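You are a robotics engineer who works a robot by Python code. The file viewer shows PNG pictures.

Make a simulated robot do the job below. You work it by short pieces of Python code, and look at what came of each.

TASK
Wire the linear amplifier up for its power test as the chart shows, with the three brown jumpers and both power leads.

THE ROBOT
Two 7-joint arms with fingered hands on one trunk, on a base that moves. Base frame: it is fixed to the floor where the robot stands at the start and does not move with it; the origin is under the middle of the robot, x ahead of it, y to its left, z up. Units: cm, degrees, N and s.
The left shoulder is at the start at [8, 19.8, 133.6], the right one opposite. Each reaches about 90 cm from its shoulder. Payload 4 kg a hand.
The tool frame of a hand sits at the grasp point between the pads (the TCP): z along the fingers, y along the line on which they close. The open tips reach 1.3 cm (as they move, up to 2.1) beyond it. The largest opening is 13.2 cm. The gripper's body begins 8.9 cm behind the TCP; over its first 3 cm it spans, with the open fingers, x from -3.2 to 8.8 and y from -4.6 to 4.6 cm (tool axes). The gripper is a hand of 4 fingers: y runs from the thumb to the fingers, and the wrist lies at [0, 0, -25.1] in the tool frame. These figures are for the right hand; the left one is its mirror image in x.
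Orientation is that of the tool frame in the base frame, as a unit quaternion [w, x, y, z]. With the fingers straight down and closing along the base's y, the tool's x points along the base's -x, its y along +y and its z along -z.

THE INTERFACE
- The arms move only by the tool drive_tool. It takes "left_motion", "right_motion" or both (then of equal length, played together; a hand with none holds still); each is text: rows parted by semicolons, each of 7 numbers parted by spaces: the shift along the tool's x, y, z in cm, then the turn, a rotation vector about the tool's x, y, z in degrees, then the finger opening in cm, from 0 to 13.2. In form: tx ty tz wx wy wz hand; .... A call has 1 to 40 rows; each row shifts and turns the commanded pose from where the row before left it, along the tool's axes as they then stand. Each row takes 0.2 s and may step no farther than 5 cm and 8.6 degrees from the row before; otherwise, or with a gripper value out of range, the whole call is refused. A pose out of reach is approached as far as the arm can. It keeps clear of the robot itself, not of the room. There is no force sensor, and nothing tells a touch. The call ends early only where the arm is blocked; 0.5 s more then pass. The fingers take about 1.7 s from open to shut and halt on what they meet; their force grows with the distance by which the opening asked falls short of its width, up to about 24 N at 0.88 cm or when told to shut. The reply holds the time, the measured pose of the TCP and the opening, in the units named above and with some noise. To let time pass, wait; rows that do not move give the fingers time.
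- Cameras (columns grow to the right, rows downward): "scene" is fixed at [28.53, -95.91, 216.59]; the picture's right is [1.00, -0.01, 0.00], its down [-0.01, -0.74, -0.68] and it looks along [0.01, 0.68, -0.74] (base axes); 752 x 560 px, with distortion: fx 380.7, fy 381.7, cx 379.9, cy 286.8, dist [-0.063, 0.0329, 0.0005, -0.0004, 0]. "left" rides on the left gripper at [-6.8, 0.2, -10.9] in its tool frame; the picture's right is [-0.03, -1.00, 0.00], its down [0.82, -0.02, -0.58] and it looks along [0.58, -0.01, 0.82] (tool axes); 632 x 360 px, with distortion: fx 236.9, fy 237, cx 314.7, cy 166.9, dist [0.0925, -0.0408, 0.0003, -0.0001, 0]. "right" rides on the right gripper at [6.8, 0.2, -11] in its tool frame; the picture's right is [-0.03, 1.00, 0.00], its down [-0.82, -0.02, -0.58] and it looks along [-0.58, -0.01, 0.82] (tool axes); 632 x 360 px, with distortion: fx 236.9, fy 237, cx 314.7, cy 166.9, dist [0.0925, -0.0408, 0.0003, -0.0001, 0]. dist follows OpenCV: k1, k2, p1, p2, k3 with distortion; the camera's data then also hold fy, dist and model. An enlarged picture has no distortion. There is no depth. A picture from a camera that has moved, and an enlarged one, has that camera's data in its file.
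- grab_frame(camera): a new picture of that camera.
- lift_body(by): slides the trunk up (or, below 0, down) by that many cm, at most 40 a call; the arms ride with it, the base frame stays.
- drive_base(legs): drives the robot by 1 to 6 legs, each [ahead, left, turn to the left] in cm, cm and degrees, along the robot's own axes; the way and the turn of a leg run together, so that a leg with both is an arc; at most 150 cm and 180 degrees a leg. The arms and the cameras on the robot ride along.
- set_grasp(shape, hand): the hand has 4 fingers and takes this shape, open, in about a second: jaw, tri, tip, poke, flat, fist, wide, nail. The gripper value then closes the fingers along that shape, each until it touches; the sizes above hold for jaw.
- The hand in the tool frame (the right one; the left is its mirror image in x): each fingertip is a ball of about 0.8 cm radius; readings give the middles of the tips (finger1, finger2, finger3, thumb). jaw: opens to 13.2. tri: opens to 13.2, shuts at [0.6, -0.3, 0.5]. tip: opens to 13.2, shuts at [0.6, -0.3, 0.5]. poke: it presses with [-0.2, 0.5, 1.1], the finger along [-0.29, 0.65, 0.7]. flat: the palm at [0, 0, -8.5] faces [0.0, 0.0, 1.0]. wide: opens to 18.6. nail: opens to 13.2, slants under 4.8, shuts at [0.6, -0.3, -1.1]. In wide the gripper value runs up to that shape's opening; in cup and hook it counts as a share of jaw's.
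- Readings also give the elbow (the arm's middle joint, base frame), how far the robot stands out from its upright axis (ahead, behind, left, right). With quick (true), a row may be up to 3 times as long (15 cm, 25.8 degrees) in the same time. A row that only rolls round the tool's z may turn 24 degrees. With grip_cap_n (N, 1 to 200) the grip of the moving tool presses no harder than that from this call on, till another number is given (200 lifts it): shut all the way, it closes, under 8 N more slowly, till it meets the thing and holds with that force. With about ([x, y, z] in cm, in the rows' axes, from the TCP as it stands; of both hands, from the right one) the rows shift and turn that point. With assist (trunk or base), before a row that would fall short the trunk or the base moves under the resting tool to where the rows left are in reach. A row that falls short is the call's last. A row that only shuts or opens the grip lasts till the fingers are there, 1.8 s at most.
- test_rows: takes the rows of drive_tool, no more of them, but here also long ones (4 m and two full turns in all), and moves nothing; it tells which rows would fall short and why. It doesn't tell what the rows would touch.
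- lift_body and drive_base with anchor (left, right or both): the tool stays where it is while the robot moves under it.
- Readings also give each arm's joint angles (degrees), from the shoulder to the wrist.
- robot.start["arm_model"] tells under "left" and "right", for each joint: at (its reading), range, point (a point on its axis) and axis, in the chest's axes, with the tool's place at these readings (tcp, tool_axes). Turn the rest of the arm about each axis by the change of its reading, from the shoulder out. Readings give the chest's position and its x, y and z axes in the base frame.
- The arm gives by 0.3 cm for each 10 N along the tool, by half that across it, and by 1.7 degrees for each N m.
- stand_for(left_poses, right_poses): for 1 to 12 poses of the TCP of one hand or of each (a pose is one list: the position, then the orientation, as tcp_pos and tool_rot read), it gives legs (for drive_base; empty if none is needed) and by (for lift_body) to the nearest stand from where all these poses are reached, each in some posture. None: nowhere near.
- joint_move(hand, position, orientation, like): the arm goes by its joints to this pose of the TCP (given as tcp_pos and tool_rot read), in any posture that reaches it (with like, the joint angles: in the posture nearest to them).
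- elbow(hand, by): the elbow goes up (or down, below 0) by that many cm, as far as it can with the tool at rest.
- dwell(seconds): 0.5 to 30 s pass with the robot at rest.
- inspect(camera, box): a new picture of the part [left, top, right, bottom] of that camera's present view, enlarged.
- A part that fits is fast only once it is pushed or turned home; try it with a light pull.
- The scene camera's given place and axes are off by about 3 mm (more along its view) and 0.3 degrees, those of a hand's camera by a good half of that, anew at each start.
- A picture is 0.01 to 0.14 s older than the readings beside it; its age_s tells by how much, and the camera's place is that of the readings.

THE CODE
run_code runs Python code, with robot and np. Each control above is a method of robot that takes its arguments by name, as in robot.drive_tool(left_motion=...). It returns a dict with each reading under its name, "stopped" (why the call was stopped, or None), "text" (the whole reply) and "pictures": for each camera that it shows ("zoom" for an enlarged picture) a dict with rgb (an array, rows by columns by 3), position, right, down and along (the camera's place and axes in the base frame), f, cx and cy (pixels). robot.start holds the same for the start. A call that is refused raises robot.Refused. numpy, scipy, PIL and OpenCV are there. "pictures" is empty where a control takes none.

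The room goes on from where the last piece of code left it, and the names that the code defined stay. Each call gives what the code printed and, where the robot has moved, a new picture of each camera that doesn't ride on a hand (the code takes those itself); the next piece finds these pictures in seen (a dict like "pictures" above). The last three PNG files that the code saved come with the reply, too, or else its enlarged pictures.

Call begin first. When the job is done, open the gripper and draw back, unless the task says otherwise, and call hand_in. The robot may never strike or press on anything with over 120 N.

Request:
begin()

```text
The code runs in /workdir/runs/start0.
time_s: 0.0
left_tcp_pos: [37.06, 11.18, 98.68]
left_tool_rot: [-0.001, 0.0, 1.0, -0.001]
left_width: 13.18
left_shape: jaw
left_fingertips: [[-1.76, 7.35, 0.5], [1.78, 7.38, 0.48], [1.82, -7.37, 0.52], [-1.77, -7.45, 0.54]]
left_joint angles: [-16.3, -50.5, 95.1, 71.8, 111.3, 157.9, -142.4]
left_elbow: [9.43, 19.43, 113.49]
right_tcp_pos: [33.76, -19.15, 98.74]
right_tool_rot: [-0.001, -0.001, 1.0, -0.001]
right_width: 13.21
right_shape: jaw
right_fingertips: [[1.81, 7.38, 0.44], [-1.88, 7.37, 0.53], [-1.82, -7.38, 0.43], [1.79, -7.36, 0.49]]
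right_joint angles: [-1.4, -60.3, 91.0, 87.4, 105.8, 163.9, 17.2]
right_elbow: [5.24, -19.72, 112.73]
trunk travel left (down, up): [-74.6, 9.4]
robot x, y, heading: [0.17, -0.02, 0.2]
stands out: [46.7, 27.5, 30.2, 27.5]
chest position: [0.16, -0.12, 133.63]
chest axes: [[1.0, 0.0, -0.0008], [0.0, 1.0, 0.0001], [0.0008, -0.0001, 1.0]]
at 0 s; pictures: scene
```

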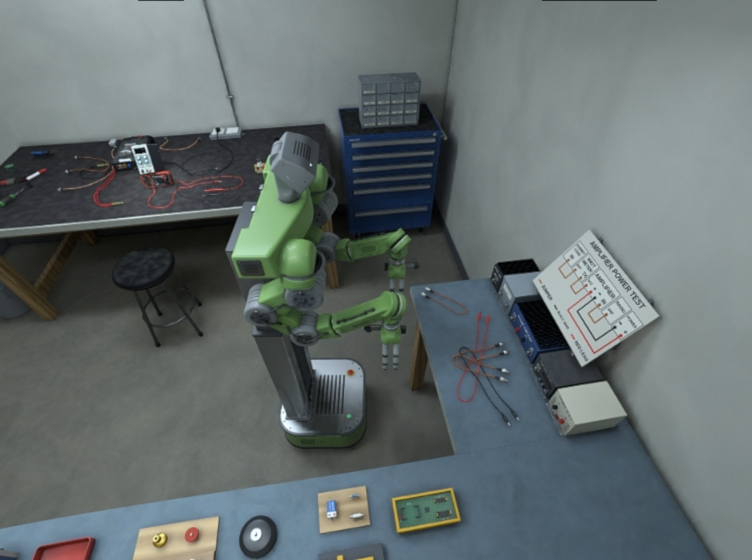

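```python
from PIL import Image
import json
def save(p,name):
    Image.fromarray(p['rgb']).save(name)
r=robot.inspect(camera='scene',box=[525,220,675,375]); save(r['pictures']['zoom'],'chart.png')
print({k:v for k,v in r['pictures']['zoom'].items() if k!='rgb'}, r['pictures']['zoom']['rgb'].shape)
r=robot.inspect(camera='scene',box=[405,250,635,445]); save(r['pictures']['zoom'],'bench.png')
r=robot.grab_frame(camera='right'); save(r['pictures']['right'],'r.png')
print(r['text'])
print(robot.start.keys())
print(robot.start['arm_model'])
```

```text
{'position': array([ 28.53, -95.91, 216.59]), 'right': array([ 0.9999, -0.0105,  0.    ]), 'down': array([-0.0078, -0.737 , -0.6759]), 'along': array([ 0.0071,  0.6759, -0.737 ]), 'f': 1342.2, 'cx': -417.8, 'cy': 242.0, 'age_s': 0.013} (561, 752, 3)
taken
dict_keys(['stopped', 'text', 'time_s', 'left_tcp_pos', 'left_tool_rot', 'left_width', 'left_shape', 'left_fingertips', 'left_joint angles', 'left_elbow', 'right_tcp_pos', 'right_tool_rot', 'right_width', 'right_shape', 'right_fingertips', 'right_joint angles', 'right_elbow', 'trunk travel left (down, up)', 'robot x, y, heading', 'stands out', 'chest position', 'chest axes', 'pictures', 'arm_model'])
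{'left': {'at': [-16.29, -50.55, 95.11, 71.85, 111.3, 157.93, -142.41], 'range': [[-107.0, 107.0], [-66.0, 124.0], [-26.0, 95.0], [2.0, 147.0], [-164.0, 164.0], [-164.0, 164.0], [-172.0, 172.0]], 'point': [[7.89, 19.77, 10.02], [7.89, 19.77, 0.02], [-4.54, 23.41, -10.66], [9.24, 19.38, -20.09], [19.17, 16.48, -18.97], [37.0, 11.26, -9.72], [37.0, 11.26, -16.72]], 'axis': [[-0.0008, 0.0001, 1.0], [-0.2805, -0.9598, -0.0001], [-0.2805, -0.9598, -0.0001], [-0.2805, -0.9598, -0.0001], [-0.8593, 0.2512, -0.4455], [-0.6866, 0.5283, 0.4995], [-0.0009, 0.0001, 1.0]], 'slides': [False, False, False, False, False, False, False], 'tcp': [37.02, 11.26, -34.86], 'tool_axes': [[-1.0, 0.0, -0.0009], [0.0, 1.0, -0.0001], [0.0009, -0.0001, -1.0]]}, 'right': {'at': [-1.37, -60.28, 90.98, 87.35, 105.83, 163.86, 17.21], 'range': [[-107.0, 107.0], [-66.0, 124.0], [-26.0, 95.0], [2.0, 147.0], [-164.0, 164.0], [-164.0, 164.0], [-172.0, 172.0]], 'point': [[7.89, -19.74, 10.03], [7.89, -19.74, 0.02], [-6.68, -20.09, -8.32], [5.0, -19.81, -20.91], [15.31, -19.56, -19.49], [33.6, -19.12, -9.71], [33.61, -19.12, -16.71]], 'axis': [[0.0008, -0.0001, -1.0], [0.0239, -0.9997, 0.0001], [0.0239, -0.9997, 0.0001], [0.0239, -0.9997, 0.0001], [0.8819, 0.0212, 0.4711], [0.8277, 0.2561, -0.4993], [0.0011, 0.0, -1.0]], 'slides': [False, False, False, False, False, False, False], 'tcp': [33.63, -19.12, -34.85], 'tool_axes': [[-1.0, 0.0002, -0.0011], [0.0002, 1.0, 0.0], [0.0011, 0.0, -1.0]]}}
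at 0 s; pictures: chart.png, bench.png, r.png
```

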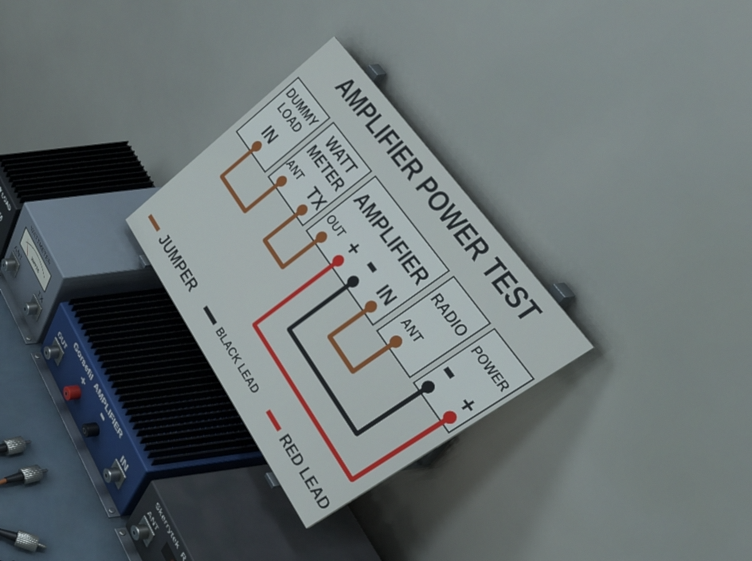

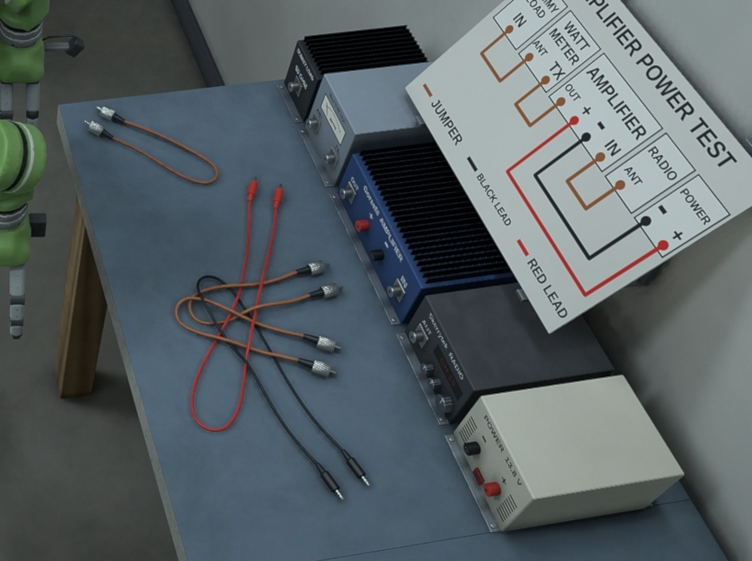

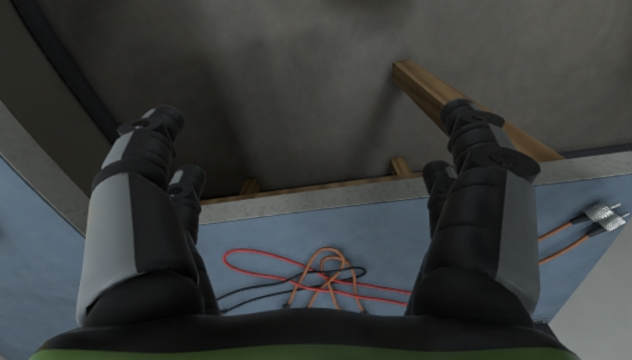

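```python
r=robot.inspect(camera='scene',box=[445,305,565,395]); save(r['pictures']['zoom'],'a.png')
r=robot.inspect(camera='scene',box=[470,350,590,440]); save(r['pictures']['zoom'],'b.png')
r=robot.inspect(camera='scene',box=[410,255,530,345]); save(r['pictures']['zoom'],'c.png')
print({k:v for k,v in robot.start['pictures']['scene'].items() if k!='rgb'})
```

```text
{'position': array([ 28.53, -95.91, 216.59]), 'right': array([ 0.9999, -0.0105,  0.    ]), 'down': array([-0.0078, -0.737 , -0.6759]), 'along': array([ 0.0071,  0.6759, -0.737 ]), 'f': 380.7, 'cx': 379.9, 'cy': 286.8, 'fy': 381.7, 'dist': array([-0.063 ,  0.0329,  0.0005, -0.0004,  0.    ]), 'model': 'radial', 'age_s': 0.013}
at 0 s; pictures: a.png, b.png, c.png
```

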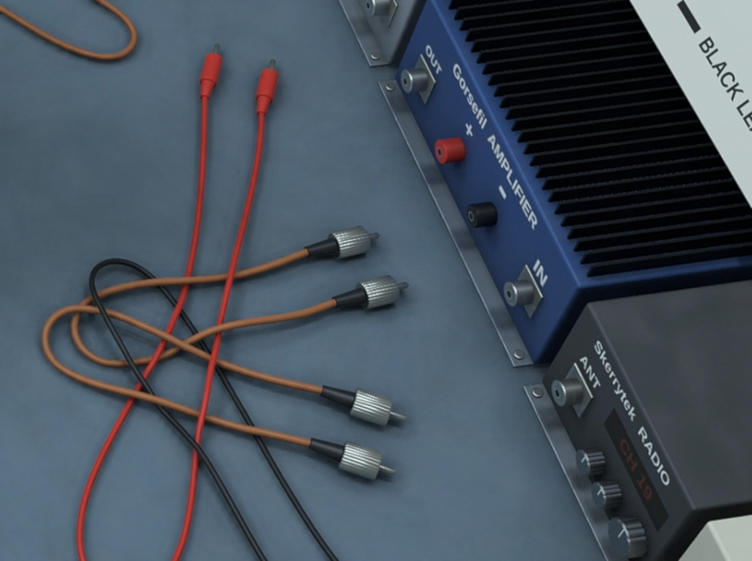

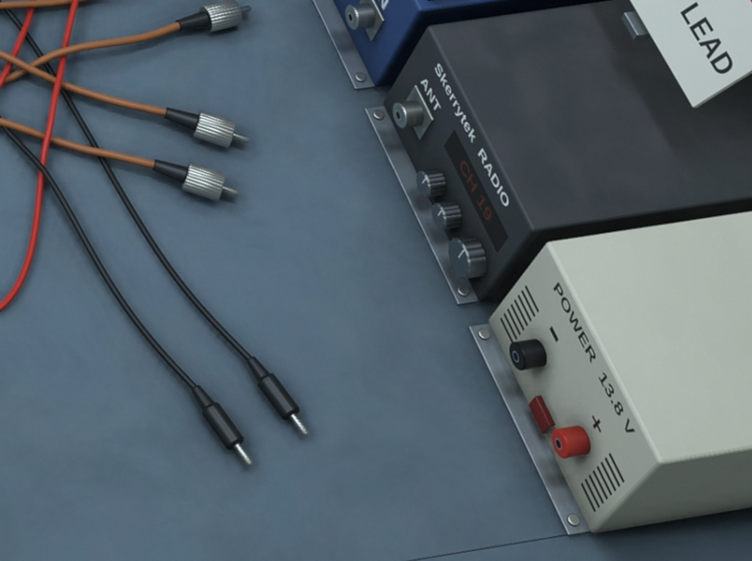

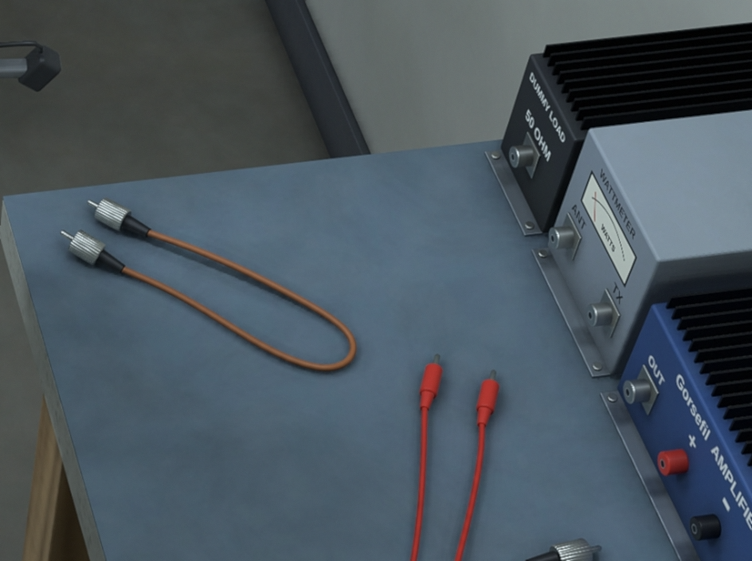

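```python
import cv2, time
from scipy.spatial.transform import Rotation as Rot
np.set_printoptions(precision=2,suppress=True,linewidth=160)
def Kof(p): return np.array([[p['f'],0,p['cx']],[0,p.get('fy',p['f']),p['cy']],[0,0,1.]])
def Rc(p):
    M=np.array([p['right'],p['down'],p['along']],float).T
    U,_,V=np.linalg.svd(M); return U@V
def ray(p,u,v):
    d=p.get('dist',None)
    if d is not None:
        xy=cv2.undistortPointsIter(np.array([[[u,v]]],float),Kof(p),np.array(d,float),None,None,(3,50,1e-9))[0,0]
    else:
        xy=np.array([(u-p['cx'])/p['f'],(v-p['cy'])/p.get('fy',p['f'])])
    w=Rc(p)@np.array([xy[0],xy[1],1.]); return np.array(p['position'],float),w/np.linalg.norm(w)
def proj(p,P):
    P=np.atleast_2d(np.array(P,float)); c=(P-p['position'])@Rc(p)
    d=p.get('dist',None); d=np.zeros(5) if d is None else np.array(d,float)
    uv,_=cv2.projectPoints(c,np.zeros(3),np.zeros(3),Kof(p),d); return uv[:,0].squeeze()
def onz(p,u,v,z):
    o,w=ray(p,u,v); return o+w*(z-o[2])/w[2]
def onplane(p,u,v,P0,n):
    o,w=ray(p,u,v); return o+w*np.dot(np.array(P0)-o,n)/np.dot(w,n)
def tri(*obs):
    A=np.zeros((3,3));b=np.zeros(3);rs=[]
    for p,u,v in obs:
        o,w=ray(p,u,v);M=np.eye(3)-np.outer(w,w);A+=M;b+=M@o;rs.append((o,M))
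    X=np.linalg.solve(A,b); return X,np.array([np.linalg.norm(M@(X-o)) for o,M in rs])
def zoom(cam,box,name=None):
    p=robot.inspect(camera=cam,box=[int(b) for b in box])['pictures']['zoom']
    if name: save(p,name)
    return p
def grab(cam,name=None):
    p=robot.grab_frame(camera=cam)['pictures'][cam]
    if name: save(p,name)
    return p
zc=r['pictures']['zoom']
zr=zoom('right',[532,170,632,260],'a.png')
zl=grab('left','b.png')
print({k:v for k,v in zr.items() if k!='rgb'})
```

```text
{'position': array([ 26.99, -18.94, 109.73]), 'right': array([0.03, 1.  , 0.  ]), 'down': array([ 0.82, -0.02,  0.58]), 'along': array([ 0.58, -0.01, -0.82]), 'f': 972.1, 'cx': -738.8, 'cy': -11.8, 'age_s': 0.027}
at 0 s; pictures: a.png, b.png
```

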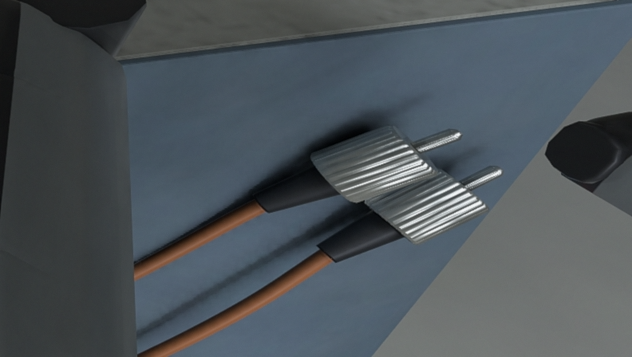

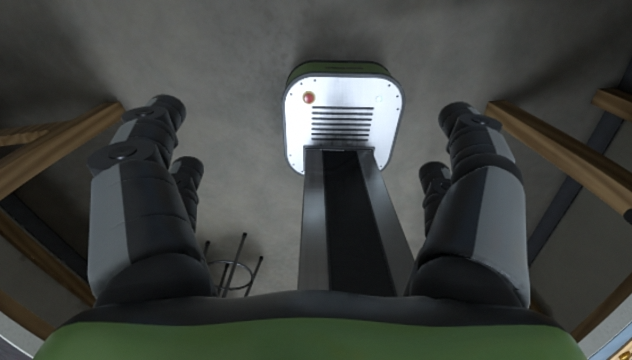

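```python
print(tri((zc,62,232),(zr,461,133)))
print(tri((zc,89,202),(zr,500,171)))
print(tri((zc,124,270),(zr,262,205)))
print(tri((zc,149,234),(zr,328,254)))
```

```text
(array([48.13, 17.31, 88.54]), array([0.62, 0.62]))
(array([50.49, 20.79, 87.91]), array([0.65, 0.65]))
(array([52.33, 14.39, 87.64]), array([0.56, 0.56]))
(array([54.46, 17.55, 87.99]), array([0.57, 0.57]))
at 0 s; pictures: none, as the robot has not moved
```

```python
sc=robot.start['pictures']['scene']
for n,(u,v) in dict(corner=(411,287),edge2=(455,453),farback=(495,279),seam=(600,434),t2=(10,530),t2b=(300,480),black1=(509,425),black2=(518,420),red1=(478,313),red2=(487,313),pl1=(502,343),pl2=(507,351),pl3=(507,370),pl4=(505,380),redloop=(465,402),brloop=(452,360)).items():
    print(n,onz(sc,u,v,87))
za=zoom('scene',[445,305,565,395]); zb=zoom('scene',[470,350,590,440])
for n,p,(u,v) in [('dum flange',zc,(488,151)),('dum flange2',zc,(527,235)),('wm',zc,(534,251)),('wm2',zc,(593,377)),('amp1',za,(379,83)),('amp2',za,(513,366)),('rad1',zb,(366,109)),('rad2',zb,(457,304)),('pw1',zb,(471,327)),('pw2',zb,(568,534))]:
    print(n,onz(p,u,v,87))
```

```text
corner [44.14 22.65 87.  ]
edge2 [ 54.02 -52.23  87.  ]
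farback [84.34 27.36 87.  ]
seam [105.51 -47.01  87.  ]
t2 [-80.58 -73.15  87.  ]
t2b [  3.44 -60.15  87.  ]
black1 [ 74.33 -43.05  87.  ]
black2 [ 77.97 -41.32  87.  ]
red1 [72.43  7.02 87.  ]
red2 [76.39  6.96 87.  ]
pl1 [79.48 -8.74 87.  ]
pl2 [ 80.65 -12.62  87.  ]
pl3 [ 78.64 -21.26  87.  ]
pl4 [ 76.87 -25.54  87.  ]
redloop [ 60.17 -34.15  87.  ]
brloop [ 57.8  -16.42  87.  ]
dum flange [81.12 27.25 87.  ]
dum flange2 [82.25 18.69 87.  ]
wm [82.42 17.12 87.  ]
wm2 [84.    5.41 87.  ]
amp1 [84.23  3.92 87.  ]
amp2 [ 87.38 -18.84  87.  ]
rad1 [ 87.7  -20.33  87.  ]
rad2 [ 89.46 -33.65  87.  ]
pw1 [ 89.85 -35.11  87.  ]
pw2 [ 91.49 -47.41  87.  ]
at 0 s; pictures: 010_zoom.png, 011_zoom.png
```

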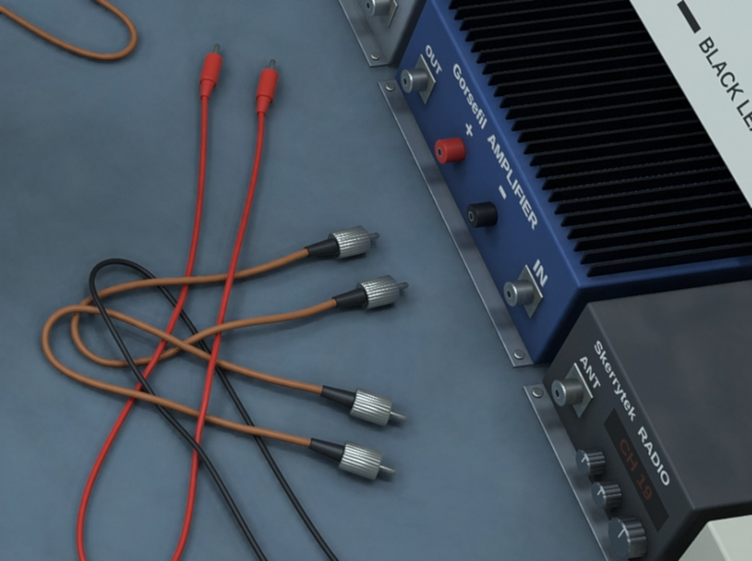

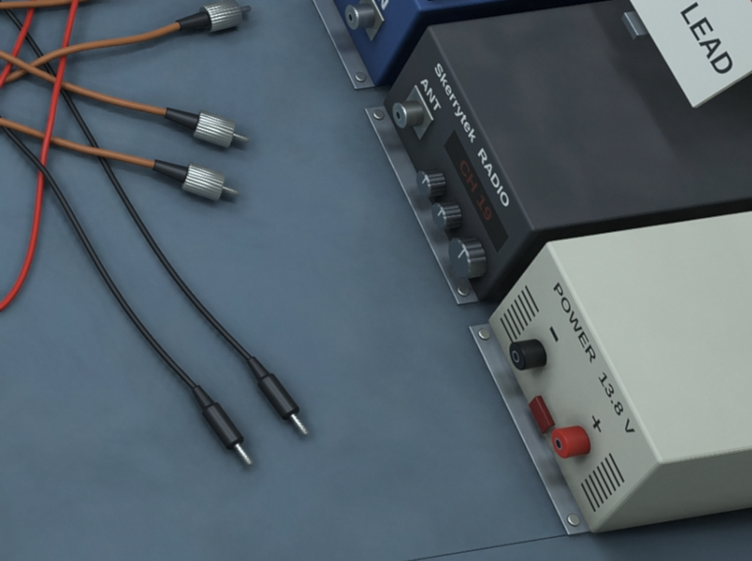

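```python
S={'last':robot.start}
def upd(r):
    S['last']=r
    if r.get('stopped'): print('STOPPED:',r['stopped'])
    return r
def q2R(q): return Rot.from_quat([q[1],q[2],q[3],q[0]]).as_matrix()
def R2q(R):
    x,y,z,w=Rot.from_matrix(R).as_quat(); return [float(w),float(x),float(y),float(z)]
def pose(h,r=None):
    r=r or S['last']; return np.array(r[h+'_tcp_pos'],float),q2R(r[h+'_tool_rot'])
G={'left':13.2,'right':13.2}
CMD={h:pose(h) for h in ('left','right')}
def sync(h=None):
    for k in ([h] if h else ['left','right']): CMD[k]=pose(k)
def mkrows(p0,R0,p1,R1,g0,g1,step=3.0,astep=7.0,nmin=1):
    rv=Rot.from_matrix(R0.T@R1).as_rotvec()
    n=int(max(nmin,np.ceil(np.linalg.norm(p1-p0)/step),np.ceil(np.degrees(np.linalg.norm(rv))/astep)))
    rows=[];R=R0.copy();dR=Rot.from_rotvec(rv/n).as_matrix()
    for i in range(n):
        t=R.T@((p1-p0)/n); rows.append(list(t)+list(np.degrees(rv/n))+[g0+(g1-g0)*(i+1)/n]); R=R@dR
    return rows
def txt(rows): return '; '.join(' '.join('%.4f'%x for x in r) for r in rows)
def move(h,p=None,R=None,g=None,step=3.0,astep=7.0,nmin=1,quiet=False,**kw):
    p0,R0=CMD[h]; p1=p0 if p is None else np.array(p,float); R1=R0 if R is None else R
    g1=G[h] if g is None else g
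    rows=mkrows(p0,R0,p1,R1,g1,g1,step,astep,nmin)
    ok=True
    for i in range(0,len(rows),40):
        r=upd(robot.drive_tool(**{h+'_motion':txt(rows[i:i+40])},**kw))
        if r.get('stopped'): ok=False;break
    G[h]=g1
    pm,Rm=pose(h)
    ea=np.degrees(Rot.from_matrix(Rm@R1.T).as_rotvec())
    if ok and np.linalg.norm(pm-p1)<1.5 and np.linalg.norm(ea)<5: CMD[h]=(p1,R1)
    else:
        print('NOT REACHED',r['text']); sync(h)
    if not quiet: print(h,'at',pm,'err',pm-p1,'rot err',ea,'w',r[h+'_width'],'t',r['time_s'])
    return r
def test(h,p,R):
    p0,R0=CMD[h]; rows=mkrows(p0,R0,np.array(p,float),R,G[h],G[h],5,8.5)
    if len(rows)>40: rows=mkrows(p0,R0,np.array(p,float),R,G[h],G[h],20,40)
    return robot.test_rows(**{h+'_motion':txt(rows)})['text']
def Rz(a): return Rot.from_euler('z',a,degrees=True).as_matrix()
def Ry(a): return Rot.from_euler('y',a,degrees=True).as_matrix()
def Rx(a): return Rot.from_euler('x',a,degrees=True).as_matrix()
R0={'right':np.diag([-1.,1,-1]),'left':np.diag([1.,-1,-1])}
def ori(h,yaw=0,tilt=0,roll=0):
    # camera behind, looking toward heading yaw; tilt>0: fingers point forward
    return Rz(yaw)@Rx(roll)@Ry(-tilt)@R0[h]
upd(robot.lift_body(by=6)); sync()
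print(S['last']['text'])
print(test('left',[37,22,108],ori('left',170)))
print(test('left',[37,22,108],ori('left',-170)))
print(test('left',[37,22,108],ori('left',100)))
print(test('left',[37,22,108],ori('left',-100)))
```

```text
time_s: 1.3
left_tcp_pos: [37.19, 11.17, 104.66]
left_tool_rot: [-0.001, 0.0, 1.0, -0.001]
left_width: 13.18
left_shape: jaw
left_fingertips: [[-1.76, 7.35, 0.5], [1.78, 7.38, 0.48], [1.82, -7.37, 0.52], [-1.77, -7.45, 0.54]]
left_joint angles: [-16.2, -51.2, 96.2, 71.2, 111.7, 157.5, -142.1]
left_elbow: [9.23, 19.69, 119.57]
right_tcp_pos: [33.83, -19.17, 104.58]
right_tool_rot: [-0.002, -0.001, 1.0, -0.001]
right_width: 13.21
right_shape: jaw
right_fingertips: [[1.81, 7.38, 0.44], [-1.88, 7.37, 0.53], [-1.82, -7.38, 0.43], [1.79, -7.36, 0.49]]
right_joint angles: [-1.3, -60.8, 91.9, 86.9, 105.9, 163.7, 17.3]
right_elbow: [5.33, -20.17, 118.78]
trunk travel left (down, up): [-80.6, 3.4]
robot x, y, heading: [0.17, -0.02, 0.2]
stands out: [46.6, 27.5, 30.2, 27.5]
chest position: [0.18, 0.02, 139.41]
chest axes: [[1.0, 0.0, -0.0009], [0.0, 1.0, 0.0001], [0.0009, -0.0001, 1.0]]
left hand would fall short: row 2, 3 (row 2: joint 3, 6 at its end (1 is at the shoulder); short by 3.8 cm and 3.0 degrees; no clear posture reaches the last pose from here; it does with the base -10.0 cm ahead and 0.0 to the left; it does with the tool turned by [9.0, -12.0, 0.0] degrees about the base axes; with assist the robot looks for a place from which the rows are in reach)
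left fingertips at the last pose, as now bent (base frame): [[40.0, 29.1, 107.6], [36.4, 29.7, 107.6], [33.8, 15.1, 107.6], [37.4, 14.5, 107.6]]
left hand would fall short: row 2, 3 (row 2: joint 3, 6 at its end (1 is at the shoulder); short by 3.8 cm and 3.0 degrees; no clear posture reaches the last pose from here; it does with the base -10.0 cm ahead and 0.0 to the left; it does with the tool turned by [12.0, -9.0, 0.0] degrees about the base axes; with assist the robot looks for a place from which the rows are in reach)
left fingertips at the last pose, as now bent (base frame): [[37.4, 29.7, 107.6], [33.9, 29.1, 107.6], [36.4, 14.5, 107.6], [40.0, 15.1, 107.6]]
left hand would fall short: row 3, 4, 5, 6, 7, 8, 9, 10 (row 3: joint 3, 6, 7 at its end (1 is at the shoulder); short by 0.6 cm and 4.0 degrees; no clear posture reaches the last pose from here; it does with the base -10.0 cm ahead and 0.0 to the left; it does with the tool turned by [12.0, -9.0, 0.0] degrees about the base axes; with assist the robot looks for a place from which the rows are in reach)
left fingertips at the last pose, as now bent (base frame): [[44.5, 21.6, 107.6], [43.9, 25.1, 107.6], [29.3, 22.6, 107.6], [29.9, 19.0, 107.6]]
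left hand would fall short: row 4, 6, 8, 10 (row 4: joint 3, 6 at its end (1 is at the shoulder); short by 0.6 cm and 4.0 degrees; no clear posture reaches the last pose from here; it does with the base -10.0 cm ahead and 0.0 to the left; it does with the tool turned by [9.0, -12.0, 0.0] degrees about the base axes; with assist the robot looks for a place from which the rows are in reach)
left fingertips at the last pose, as now bent (base frame): [[29.9, 25.1, 107.6], [29.3, 21.6, 107.6], [43.9, 19.0, 107.6], [44.5, 22.6, 107.6]]
at 1 s; pictures: scene
```

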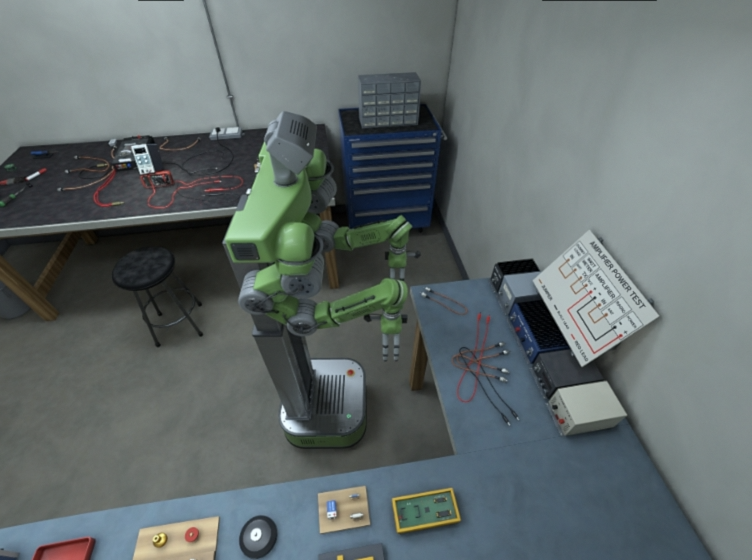

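```python
from scipy.optimize import least_squares
AM=robot.start['arm_model']
def fk(h,q,full=False):
    m=AM[h];R=np.eye(3);t=np.zeros(3);pts=[]
    for i in range(7):
        a=np.array(m['axis'][i]);a/=np.linalg.norm(a);p=np.array(m['point'][i])
        pts.append(R@p+t)
        Ri=Rot.from_rotvec(a*np.radians(q[i]-m['at'][i])).as_matrix()
        t=R@(p-Ri@p)+t;R=R@Ri
    P=R@np.array(m['tcp'])+t;Rt=R@np.array(m['tool_axes']).T
    return (P,Rt,np.array(pts)) if full else (P,Rt)
def chest(r=None):
    r=r or S['last'];return np.array(r['chest position']),np.array(r['chest axes']).T
def ik(h,p,R,q0=None,ch=None):
    c,C=ch or chest();pl=C.T@(np.array(p)-c);Rl=C.T@R
    lo,hi=np.array(AM[h]['range']).T
    q0=np.clip(np.array(S['last'][h+'_joint angles'] if q0 is None else q0,float),lo+.5,hi-.5)
    def f(q):
        P,Rt=fk(h,q);return np.r_[P-pl,30*Rot.from_matrix(Rt@Rl.T).as_rotvec(),0.001*(q-q0)]
    s=least_squares(f,q0,bounds=(lo,hi),max_nfev=60);return s.x,np.linalg.norm(s.fun[:6])
for h in ('left','right'):
    P,Rt=fk(h,S['last'][h+'_joint angles']);c,C=chest();print(c+C@P,pose(h)[0])
for h in ('right','left'):
  for d in (40,50,60,70):
    for tilt in (0,20,40):
        y=-10 if h=='right' else 10
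        q0=np.array(AM[h]['at']);
        if h=='left': q0[6]=30
        q,e=ik(h,[d,y,91],ori(h,0,tilt),q0,(np.array([0,0,139.]),np.eye(3)))
        print(h,d,tilt,q.round(0),round(e,2),fk(h,q,True)[2][[2,3,5],2]+139)
```

```text
[ 37.14  11.34 104.67] [ 37.19  11.17 104.66]
[ 33.8  -19.16 104.72] [ 33.83 -19.17 104.58]
right 40 0 [-17. -29.  58.  77. 130. 134.  57.] 0.0 [124.29 111.33 116.14]
right 40 20 [-23. -45.  55.  92. 141. 102.  80.] 0.0 [127.06 111.25 114.62]
right 40 40 [-31. -55.  48. 100. 138.  70. 108.] 0.0 [129.28 112.18 110.26]
right 50 0 [-13.  -5.  49.  59. 133. 130.  56.] 0.0 [122.3  112.7  116.14]
right 50 20 [-16. -25.  54.  74. 143. 102.  74.] 0.0 [123.75 110.89 114.62]
right 50 40 [-21. -38.  51.  84. 145.  70.  95.] 0.0 [125.73 110.16 110.26]
right 60 0 [-11.  23.  31.  41. 140. 118.  61.] 0.0 [123.56 116.67 116.14]
right 60 20 [-13.  -1.  45.  57. 146.  97.  73.] 0.0 [122.23 112.57 114.62]
right 60 40 [-15. -17.  47.  67. 150.  69.  89.] 0.0 [122.96 110.13 110.26]
right 70 0 [ -9.  70. -12.  19. 154.  89.  73.] 1.74 [133.19 127.24 116.6 ]
right 70 20 [-10.  29.  25.  38. 151.  86.  76.] 0.0 [124.33 117.25 114.62]
right 70 40 [-12.   8.  34.  50. 153.  63.  88.] 0.0 [122.39 112.43 110.26]
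left 40 0 [-17. -33.  66.  70. 133. 129.  60.] 0.0 [124.91 112.76 116.14]
left 40 20 [-23. -48.  62.  88. 142.  99.  82.] 0.0 [127.86 112.35 114.63]
left 40 40 [-32. -58.  53.  96. 138.  68. 109.] 0.0 [130.04 113.02 110.26]
left 50 0 [-13.  -8.  56.  53. 136. 126.  59.] 0.0 [122.4  113.91 116.14]
left 50 20 [-16. -28.  61.  69. 144.  99.  76.] 0.0 [124.17 112.   114.63]
left 50 40 [-21. -41.  56.  80. 146.  68.  96.] 0.0 [126.3  111.08 110.26]
left 60 0 [-11.  22.  36.  36. 142. 116.  62.] 0.0 [123.42 117.5  116.14]
left 60 20 [-13.  -3.  50.  52. 147.  95.  74.] 0.0 [122.26 113.51 114.63]
left 60 40 [-15. -19.  52.  63. 150.  67.  90.] 0.0 [123.19 111.01 110.26]
left 70 0 [ -9.  70. -12.  19. 154.  89.  73.] 1.75 [133.19 127.24 116.6 ]
left 70 20 [-10.  28.  28.  34. 152.  84.  77.] 0.0 [124.2  117.88 114.63]
left 70 40 [-12.   6.  39.  46. 154.  61.  89.] 0.0 [122.34 113.15 110.26]
at 1 s; pictures: none, as the robot has not moved
```

```python
move('left',[52,15,106],ori('left',180))
move('left',R=ori('left',-90))
move('left',R=ori('left',0))
move('right',[56,-20,106],ori('right',8,0))
print(S['last']['text'])
pl=grab('left','a.png');pr=grab('right','b.png')
```

```text
left at [ 51.95  15.05 106.07] err [-0.05  0.05  0.07] rot err [0.   0.11 0.  ] w 13.18 t 3.1
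left at [ 52.01  14.98 106.02] err [ 0.01 -0.02  0.02] rot err [0.08 0.08 0.08] w 13.18 t 6.9
left at [ 51.87  15.12 106.11] err [-0.13  0.12  0.11] rot err [0.34 0.   0.  ] w 13.18 t 10.0
right at [ 55.74 -19.89 106.22] err [-0.26  0.11  0.22] rot err [ 0.11  0.12 -0.32] w 13.21 t 12.6
time_s: 12.6
left_tcp_pos: [51.92, 15.09, 106.11]
left_tool_rot: [-0.003, 1.0, -0.002, -0.001]
left_width: 13.18
left_shape: jaw
left_fingertips: [[-1.76, 7.35, 0.5], [1.78, 7.38, 0.48], [1.82, -7.37, 0.52], [-1.77, -7.45, 0.54]]
left_joint angles: [-6.2, -3.8, 65.5, 56.7, 104.2, 165.1, 20.5]
left_elbow: [23.43, 18.17, 120.1]
right_tcp_pos: [55.74, -19.89, 106.22]
right_tool_rot: [-0.001, -0.067, 0.998, 0.001]
right_width: 13.21
right_shape: jaw
right_fingertips: [[1.81, 7.38, 0.44], [-1.88, 7.37, 0.53], [-1.82, -7.38, 0.43], [1.79, -7.36, 0.49]]
right_joint angles: [0.3, 4.5, 63.2, 47.5, 115.2, 153.6, 17.1]
right_elbow: [26.18, -19.83, 121.64]
right joints allow a turn about the tool's z of: [160.0, -210.0]
trunk travel left (down, up): [-82.6, 1.4]
robot x, y, heading: [0.17, -0.02, 0.2]
stands out: [61.6, 27.5, 27.5, 28.5]
chest position: [0.54, 0.0, 141.63]
chest axes: [[1.0, 0.0, -0.003], [0.0, 1.0, 0.0001], [0.003, -0.0001, 1.0]]
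at 13 s; pictures: scene, a.png, b.png
```

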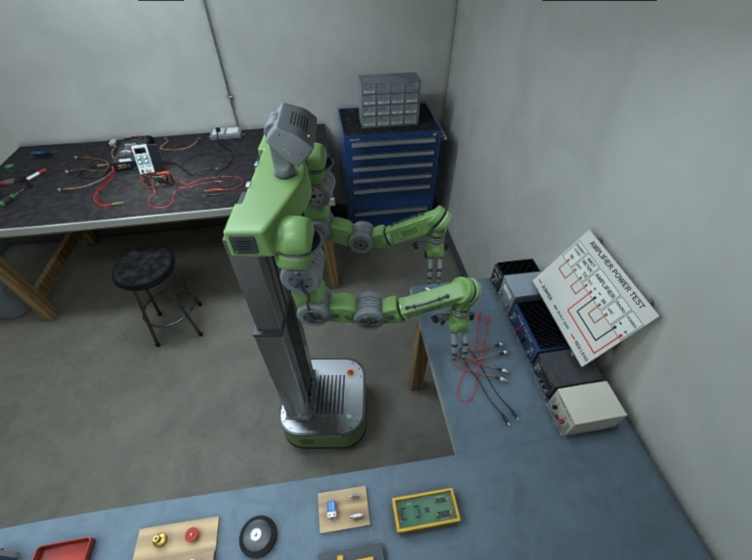

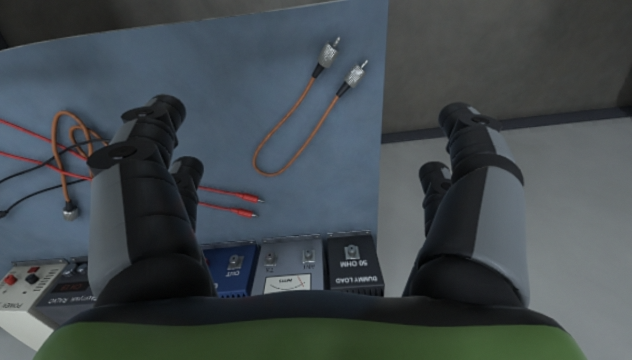

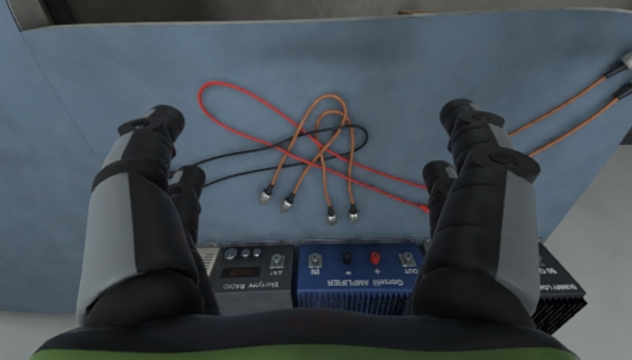

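```python
def grip(h,g,**kw):
    r=upd(robot.drive_tool(**{h+'_motion':'0 0 0 0 0 0 %.3f'%g},**kw));G[h]=g
    print(h,'width',r[h+'_width'],'tips',r[h+'_fingertips']);return r
def shape(h,s):
    r=upd(robot.set_grasp(shape=s,hand=h));G[h]=13.2 if s!='wide' else 18.6;return r
def mosaic(ims,name,cols=2):
    hh=max(i.shape[0] for i in ims);ww=max(i.shape[1] for i in ims);rows=(len(ims)+cols-1)//cols
    M=np.zeros((hh*rows,ww*cols,3),np.uint8)
    for k,i in enumerate(ims): M[k//cols*hh:k//cols*hh+i.shape[0],k%cols*ww:k%cols*ww+i.shape[1]]=i
    Image.fromarray(M).save(name)
A=[];B=[]
for s in ('jaw','tri','tip','nail'):
    shape('right',s);grip('right',1.8)
    A.append(grab('right')['rgb']);B.append(zoom('scene',[415,295,505,365])['rgb'])
mosaic(A,'a.png');mosaic(B,'b.png')
```

```text
right width 1.96 tips [[1.77, 1.7, 0.54], [-1.82, 1.66, 0.53], [-1.9, -1.73, 0.47], [1.77, -1.69, 0.47]]
right width 1.73 tips [[1.76, 1.62, 0.56], [-1.78, 1.6, 0.61], [-1.71, -1.55, 0.44], [1.76, -1.64, 0.54]]
right width 1.59 tips [[1.86, 0.67, 0.2], [-1.8, 0.88, 0.19], [-1.81, -0.82, 0.21], [1.82, -1.35, 0.28]]
right width 1.83 tips [[1.77, 1.66, -1.08], [-1.78, 1.62, -1.14], [-1.79, -1.65, -1.09], [1.77, -1.73, -1.14]]
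at 27 s; pictures: scene, a.png, b.png
```

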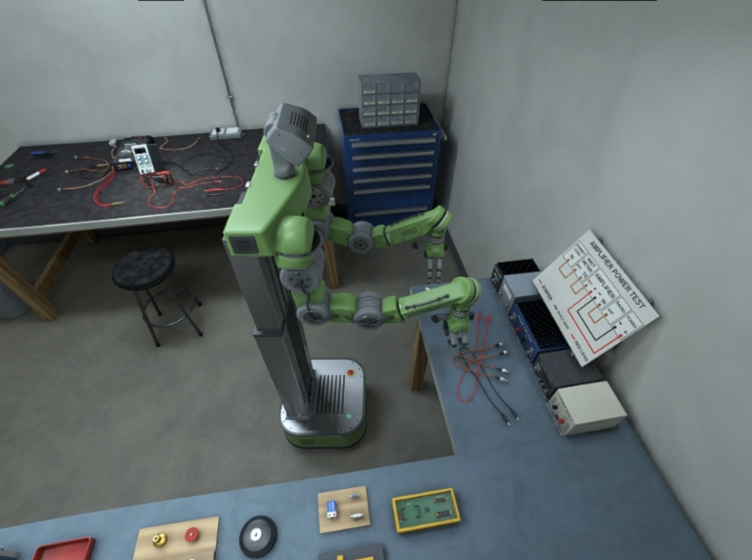

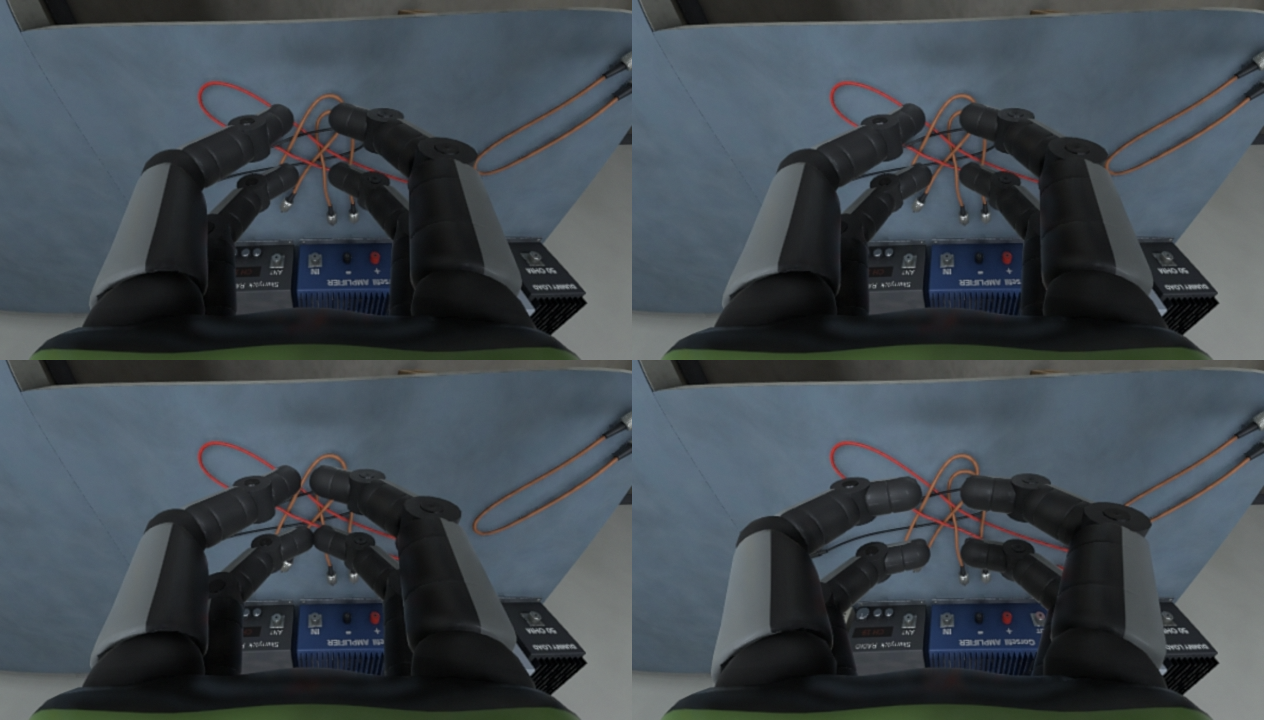

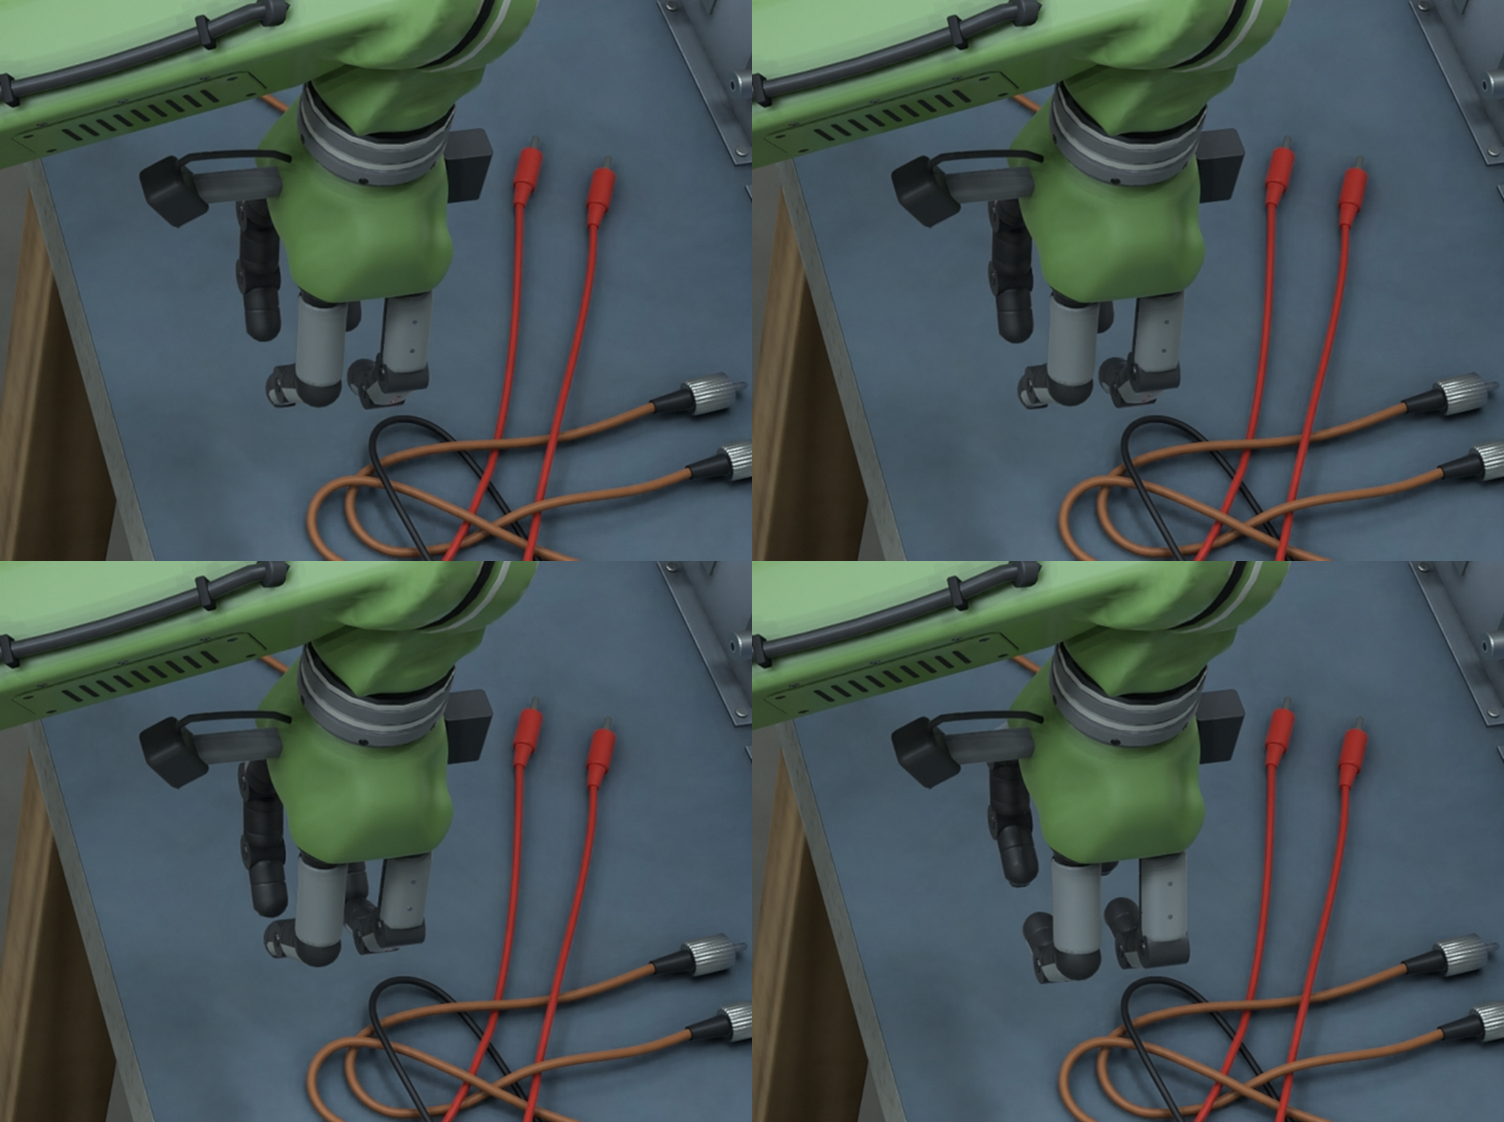

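```python
shape('right','jaw')
def rot180(p,name): Image.fromarray(p['rgb'][::-1,::-1]).save(name)
V1=zoom('right',[250,80,400,190],'a.png')
V2=zoom('right',[250,165,380,240],'b.png')
V3=zoom('right',[260,220,430,300],'c.png')
```

```text
at 28 s; pictures: scene, a.png, b.png, c.png
```

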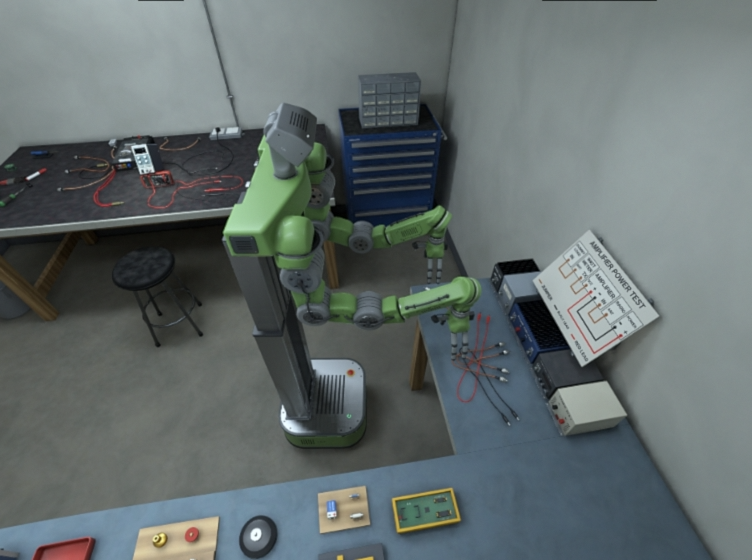

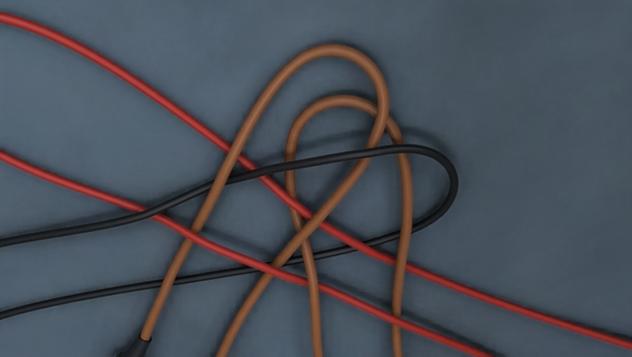

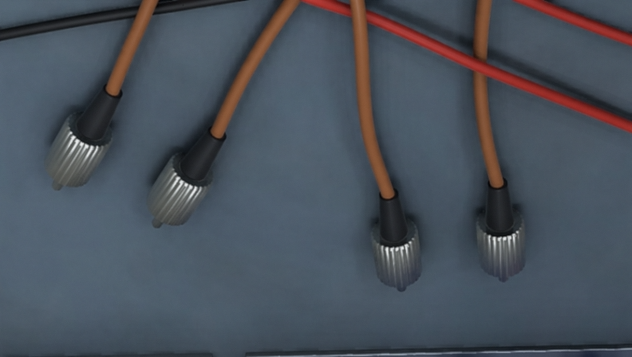

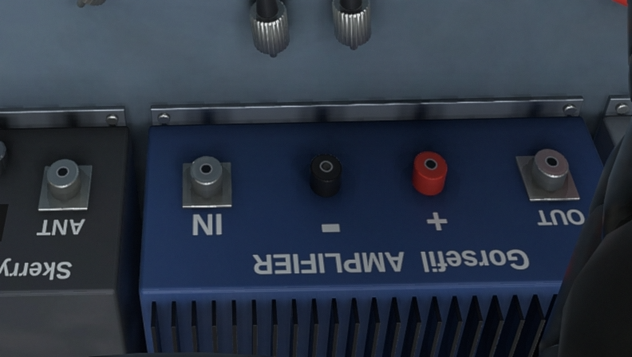

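```python
for n,a,b in [('OUT',(za,408,82),(V3,552,161)),('+',(za,440,152),(V3,430,163)),('-',(za,472,215),(V3,326,166)),('IN',(za,510,294),(V3,205,168)),('ANT',(za,559,393),(V3,62,171)),
              ('screw1',(za,390,87),(V3,571,108)),('screw2',(za,519,355),(V3,164,118)),('screw3',(za,538,393),(V3,112,120)),
              ('p1tip',(za,378,235),(V2,503,280)),('p2tip',(za,407,285),(V2,401,290)),('p3tip',(za,404,419),(V2,156,226)),('p4tip',(za,395,473),(V2,56,189)),
              ('p1boot',(za,307,252),(V2,497,184)),('p2boot',(za,334,302),(V2,388,194)),('p3boot',(za,324,391),(V2,218,133)),('p4boot',(za,311,443),(V2,113,91))]:
    print(n,*tri(a,b))
for z in (96,100,104): print(z,onz(sc,533,279,z),onz(sc,583,366,z))
```

```text
OUT [84.1  -0.11 91.69] [0.38 0.38]
+ [84.69 -5.96 91.83] [0.32 0.32]
- [ 85.51 -10.83  91.76] [0.25 0.25]
IN [ 86.45 -16.57  91.58] [0.15 0.15]
ANT [ 87.64 -23.41  91.37] [0.07 0.07]
screw1 [84.2   1.99 88.41] [0.38 0.38]
screw2 [ 87.53 -18.65  87.97] [0.03 0.03]
screw3 [ 88.01 -21.32  87.92] [0.01 0.01]
p1tip [ 80.24 -10.33  89.02] [0.14 0.14]
p2tip [ 81.32 -13.97  88.83] [0.07 0.07]
p3tip [ 79.07 -23.23  88.47] [0.16 0.16]
p4tip [ 77.74 -26.78  88.29] [0.2 0.2]
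p1boot [ 75.26 -11.66  89.23] [0.07 0.07]
p2boot [ 76.29 -15.25  89.  ] [0.01 0.01]
p3boot [ 74.51 -21.27  88.46] [0.1 0.1]
p4boot [ 73.   -24.8   88.43] [0.18 0.18]
96 [97.49 18.65 96.  ] [103.75 -25.37  96.  ]
100 [ 95.21  14.85 100.  ] [101.26 -27.71 100.  ]
104 [ 92.92  11.05 104.  ] [ 98.76 -30.05 104.  ]
at 28 s; pictures: none, as the robot has not moved
```

```python
def zoomat(cam,P,half=30,name=None):
    p=grab(cam);u,v=proj(p,P);H,W=p['rgb'].shape[:2]
    hw=half*W/H
    x0=int(np.clip(u-hw,0,W-2*hw));y0=int(np.clip(v-half,0,H-2*half))
    return zoom(cam,[x0,y0,x0+2*hw,y0+2*half],name)
move('left',[47,18,98],ori('left',0,0))
L1=zoomat('left',[51,17,88.7],55,'a.png')
move('left',[52,18,96],ori('left',0,0))
L2=zoomat('left',[51,17,88.7],62,'b.png')
move('left',[52,16,96],ori('left',55,0))
L3=zoomat('left',[51,17,88.7],62,'c.png')
```

```text
left at [47.13 18.24 98.09] err [0.13 0.24 0.09] rot err [ 0.34  0.11 -0.23] w 13.18 t 29.6
left at [51.89 18.39 96.07] err [-0.11  0.39  0.07] rot err [ 0.34  0.11 -0.23] w 13.18 t 30.6
left at [52.06 16.14 95.99] err [ 0.06  0.14 -0.01] rot err [ 0.   -0.26  0.03] w 13.18 t 32.7
at 33 s; pictures: scene, a.png, b.png, c.png
```

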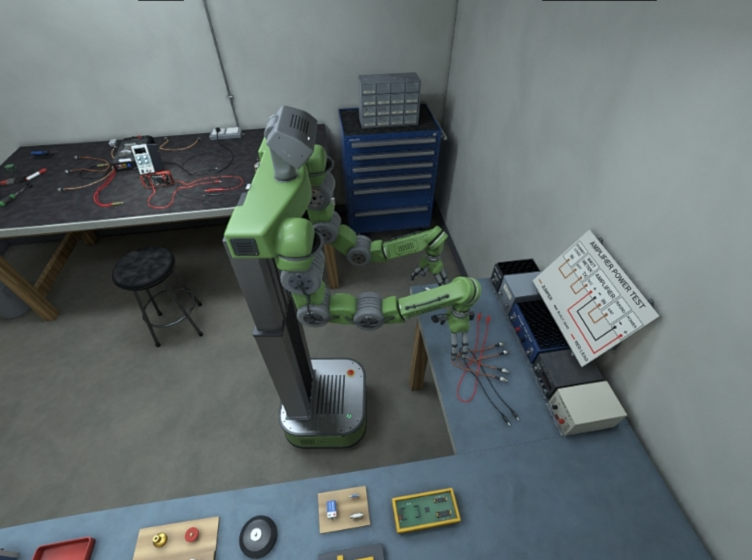

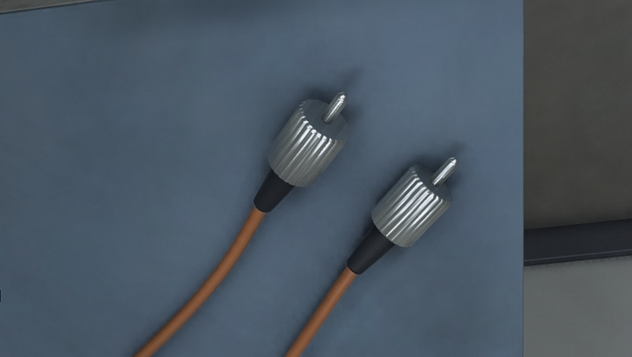

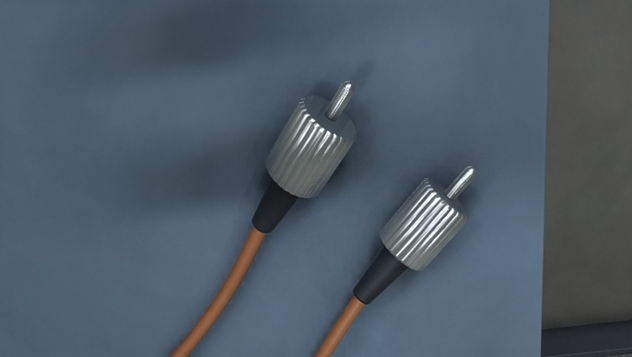

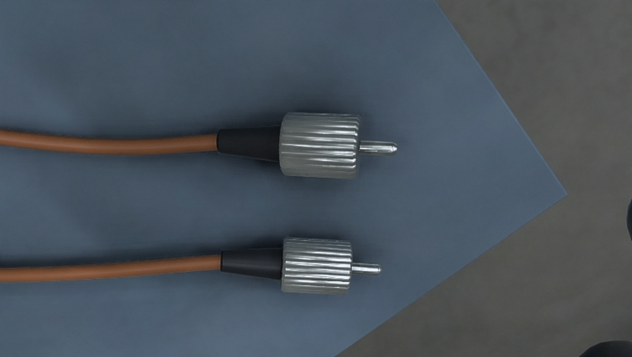

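```python
t1,e=tri((L1,343,93),(L2,349,81),(L3,398,148));print(t1,e)
b1,e=tri((L1,260,207),(L2,261,227),(L3,217,141));print(b1,e)
t2,e=tri((L1,455,158),(L2,472,167),(L3,382,269));print(t2,e)
b2,e=tri((L1,354,269),(L2,360,297),(L3,221,262));print(b2,e)
print(np.linalg.norm(t1-b1),np.linalg.norm(t2-b2))
z=(t1[2]+b1[2])/2
for u,v in [(398,148),(358,147),(280,144),(217,141)]: print(np.linalg.norm(onz(L3,u,v,z)-onz(L3,398,148,z)))
def width(p,a,b,P):
    d=np.linalg.norm(P-p['position']);w1=ray(p,*a)[1];w2=ray(p,*b)[1];return d*np.arccos(w1@w2)
print('sleeve',width(L3,(320,112),(320,178),(t1+b1)/2),'pin',width(L3,(378,141),(378,155),t1),'boot',width(L3,(278,126),(278,162),(t1+b1)/2),width(L3,(219,130),(219,152),b1),'cable',width(L3,(200,136),(200,152),b1))
print(L3['right'].tolist(),L3['position'].tolist())
```

```text
[48.86 17.84 87.51] [0.07 0.04 0.04]
[53.3  15.14 86.35] [0.07 0.05 0.02]
[51.18 21.36 86.85] [0.06 0.05 0.03]
[55.36 18.26 86.9 ] [0.02 0.01 0.02]
5.32481279874555 5.210389177892353
0.0
1.166320154483069
3.4366383521028725
5.262436532112578
sleeve 1.8295703865164081 pin 0.3807786474736674 boot 0.9994369159909502 0.6257990220772541 cable 0.4553248600474495
[-0.8336, 0.5525, -0.0013] [48.19, 10.41, 107.02]
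at 33 s; pictures: none, as the robot has not moved
```

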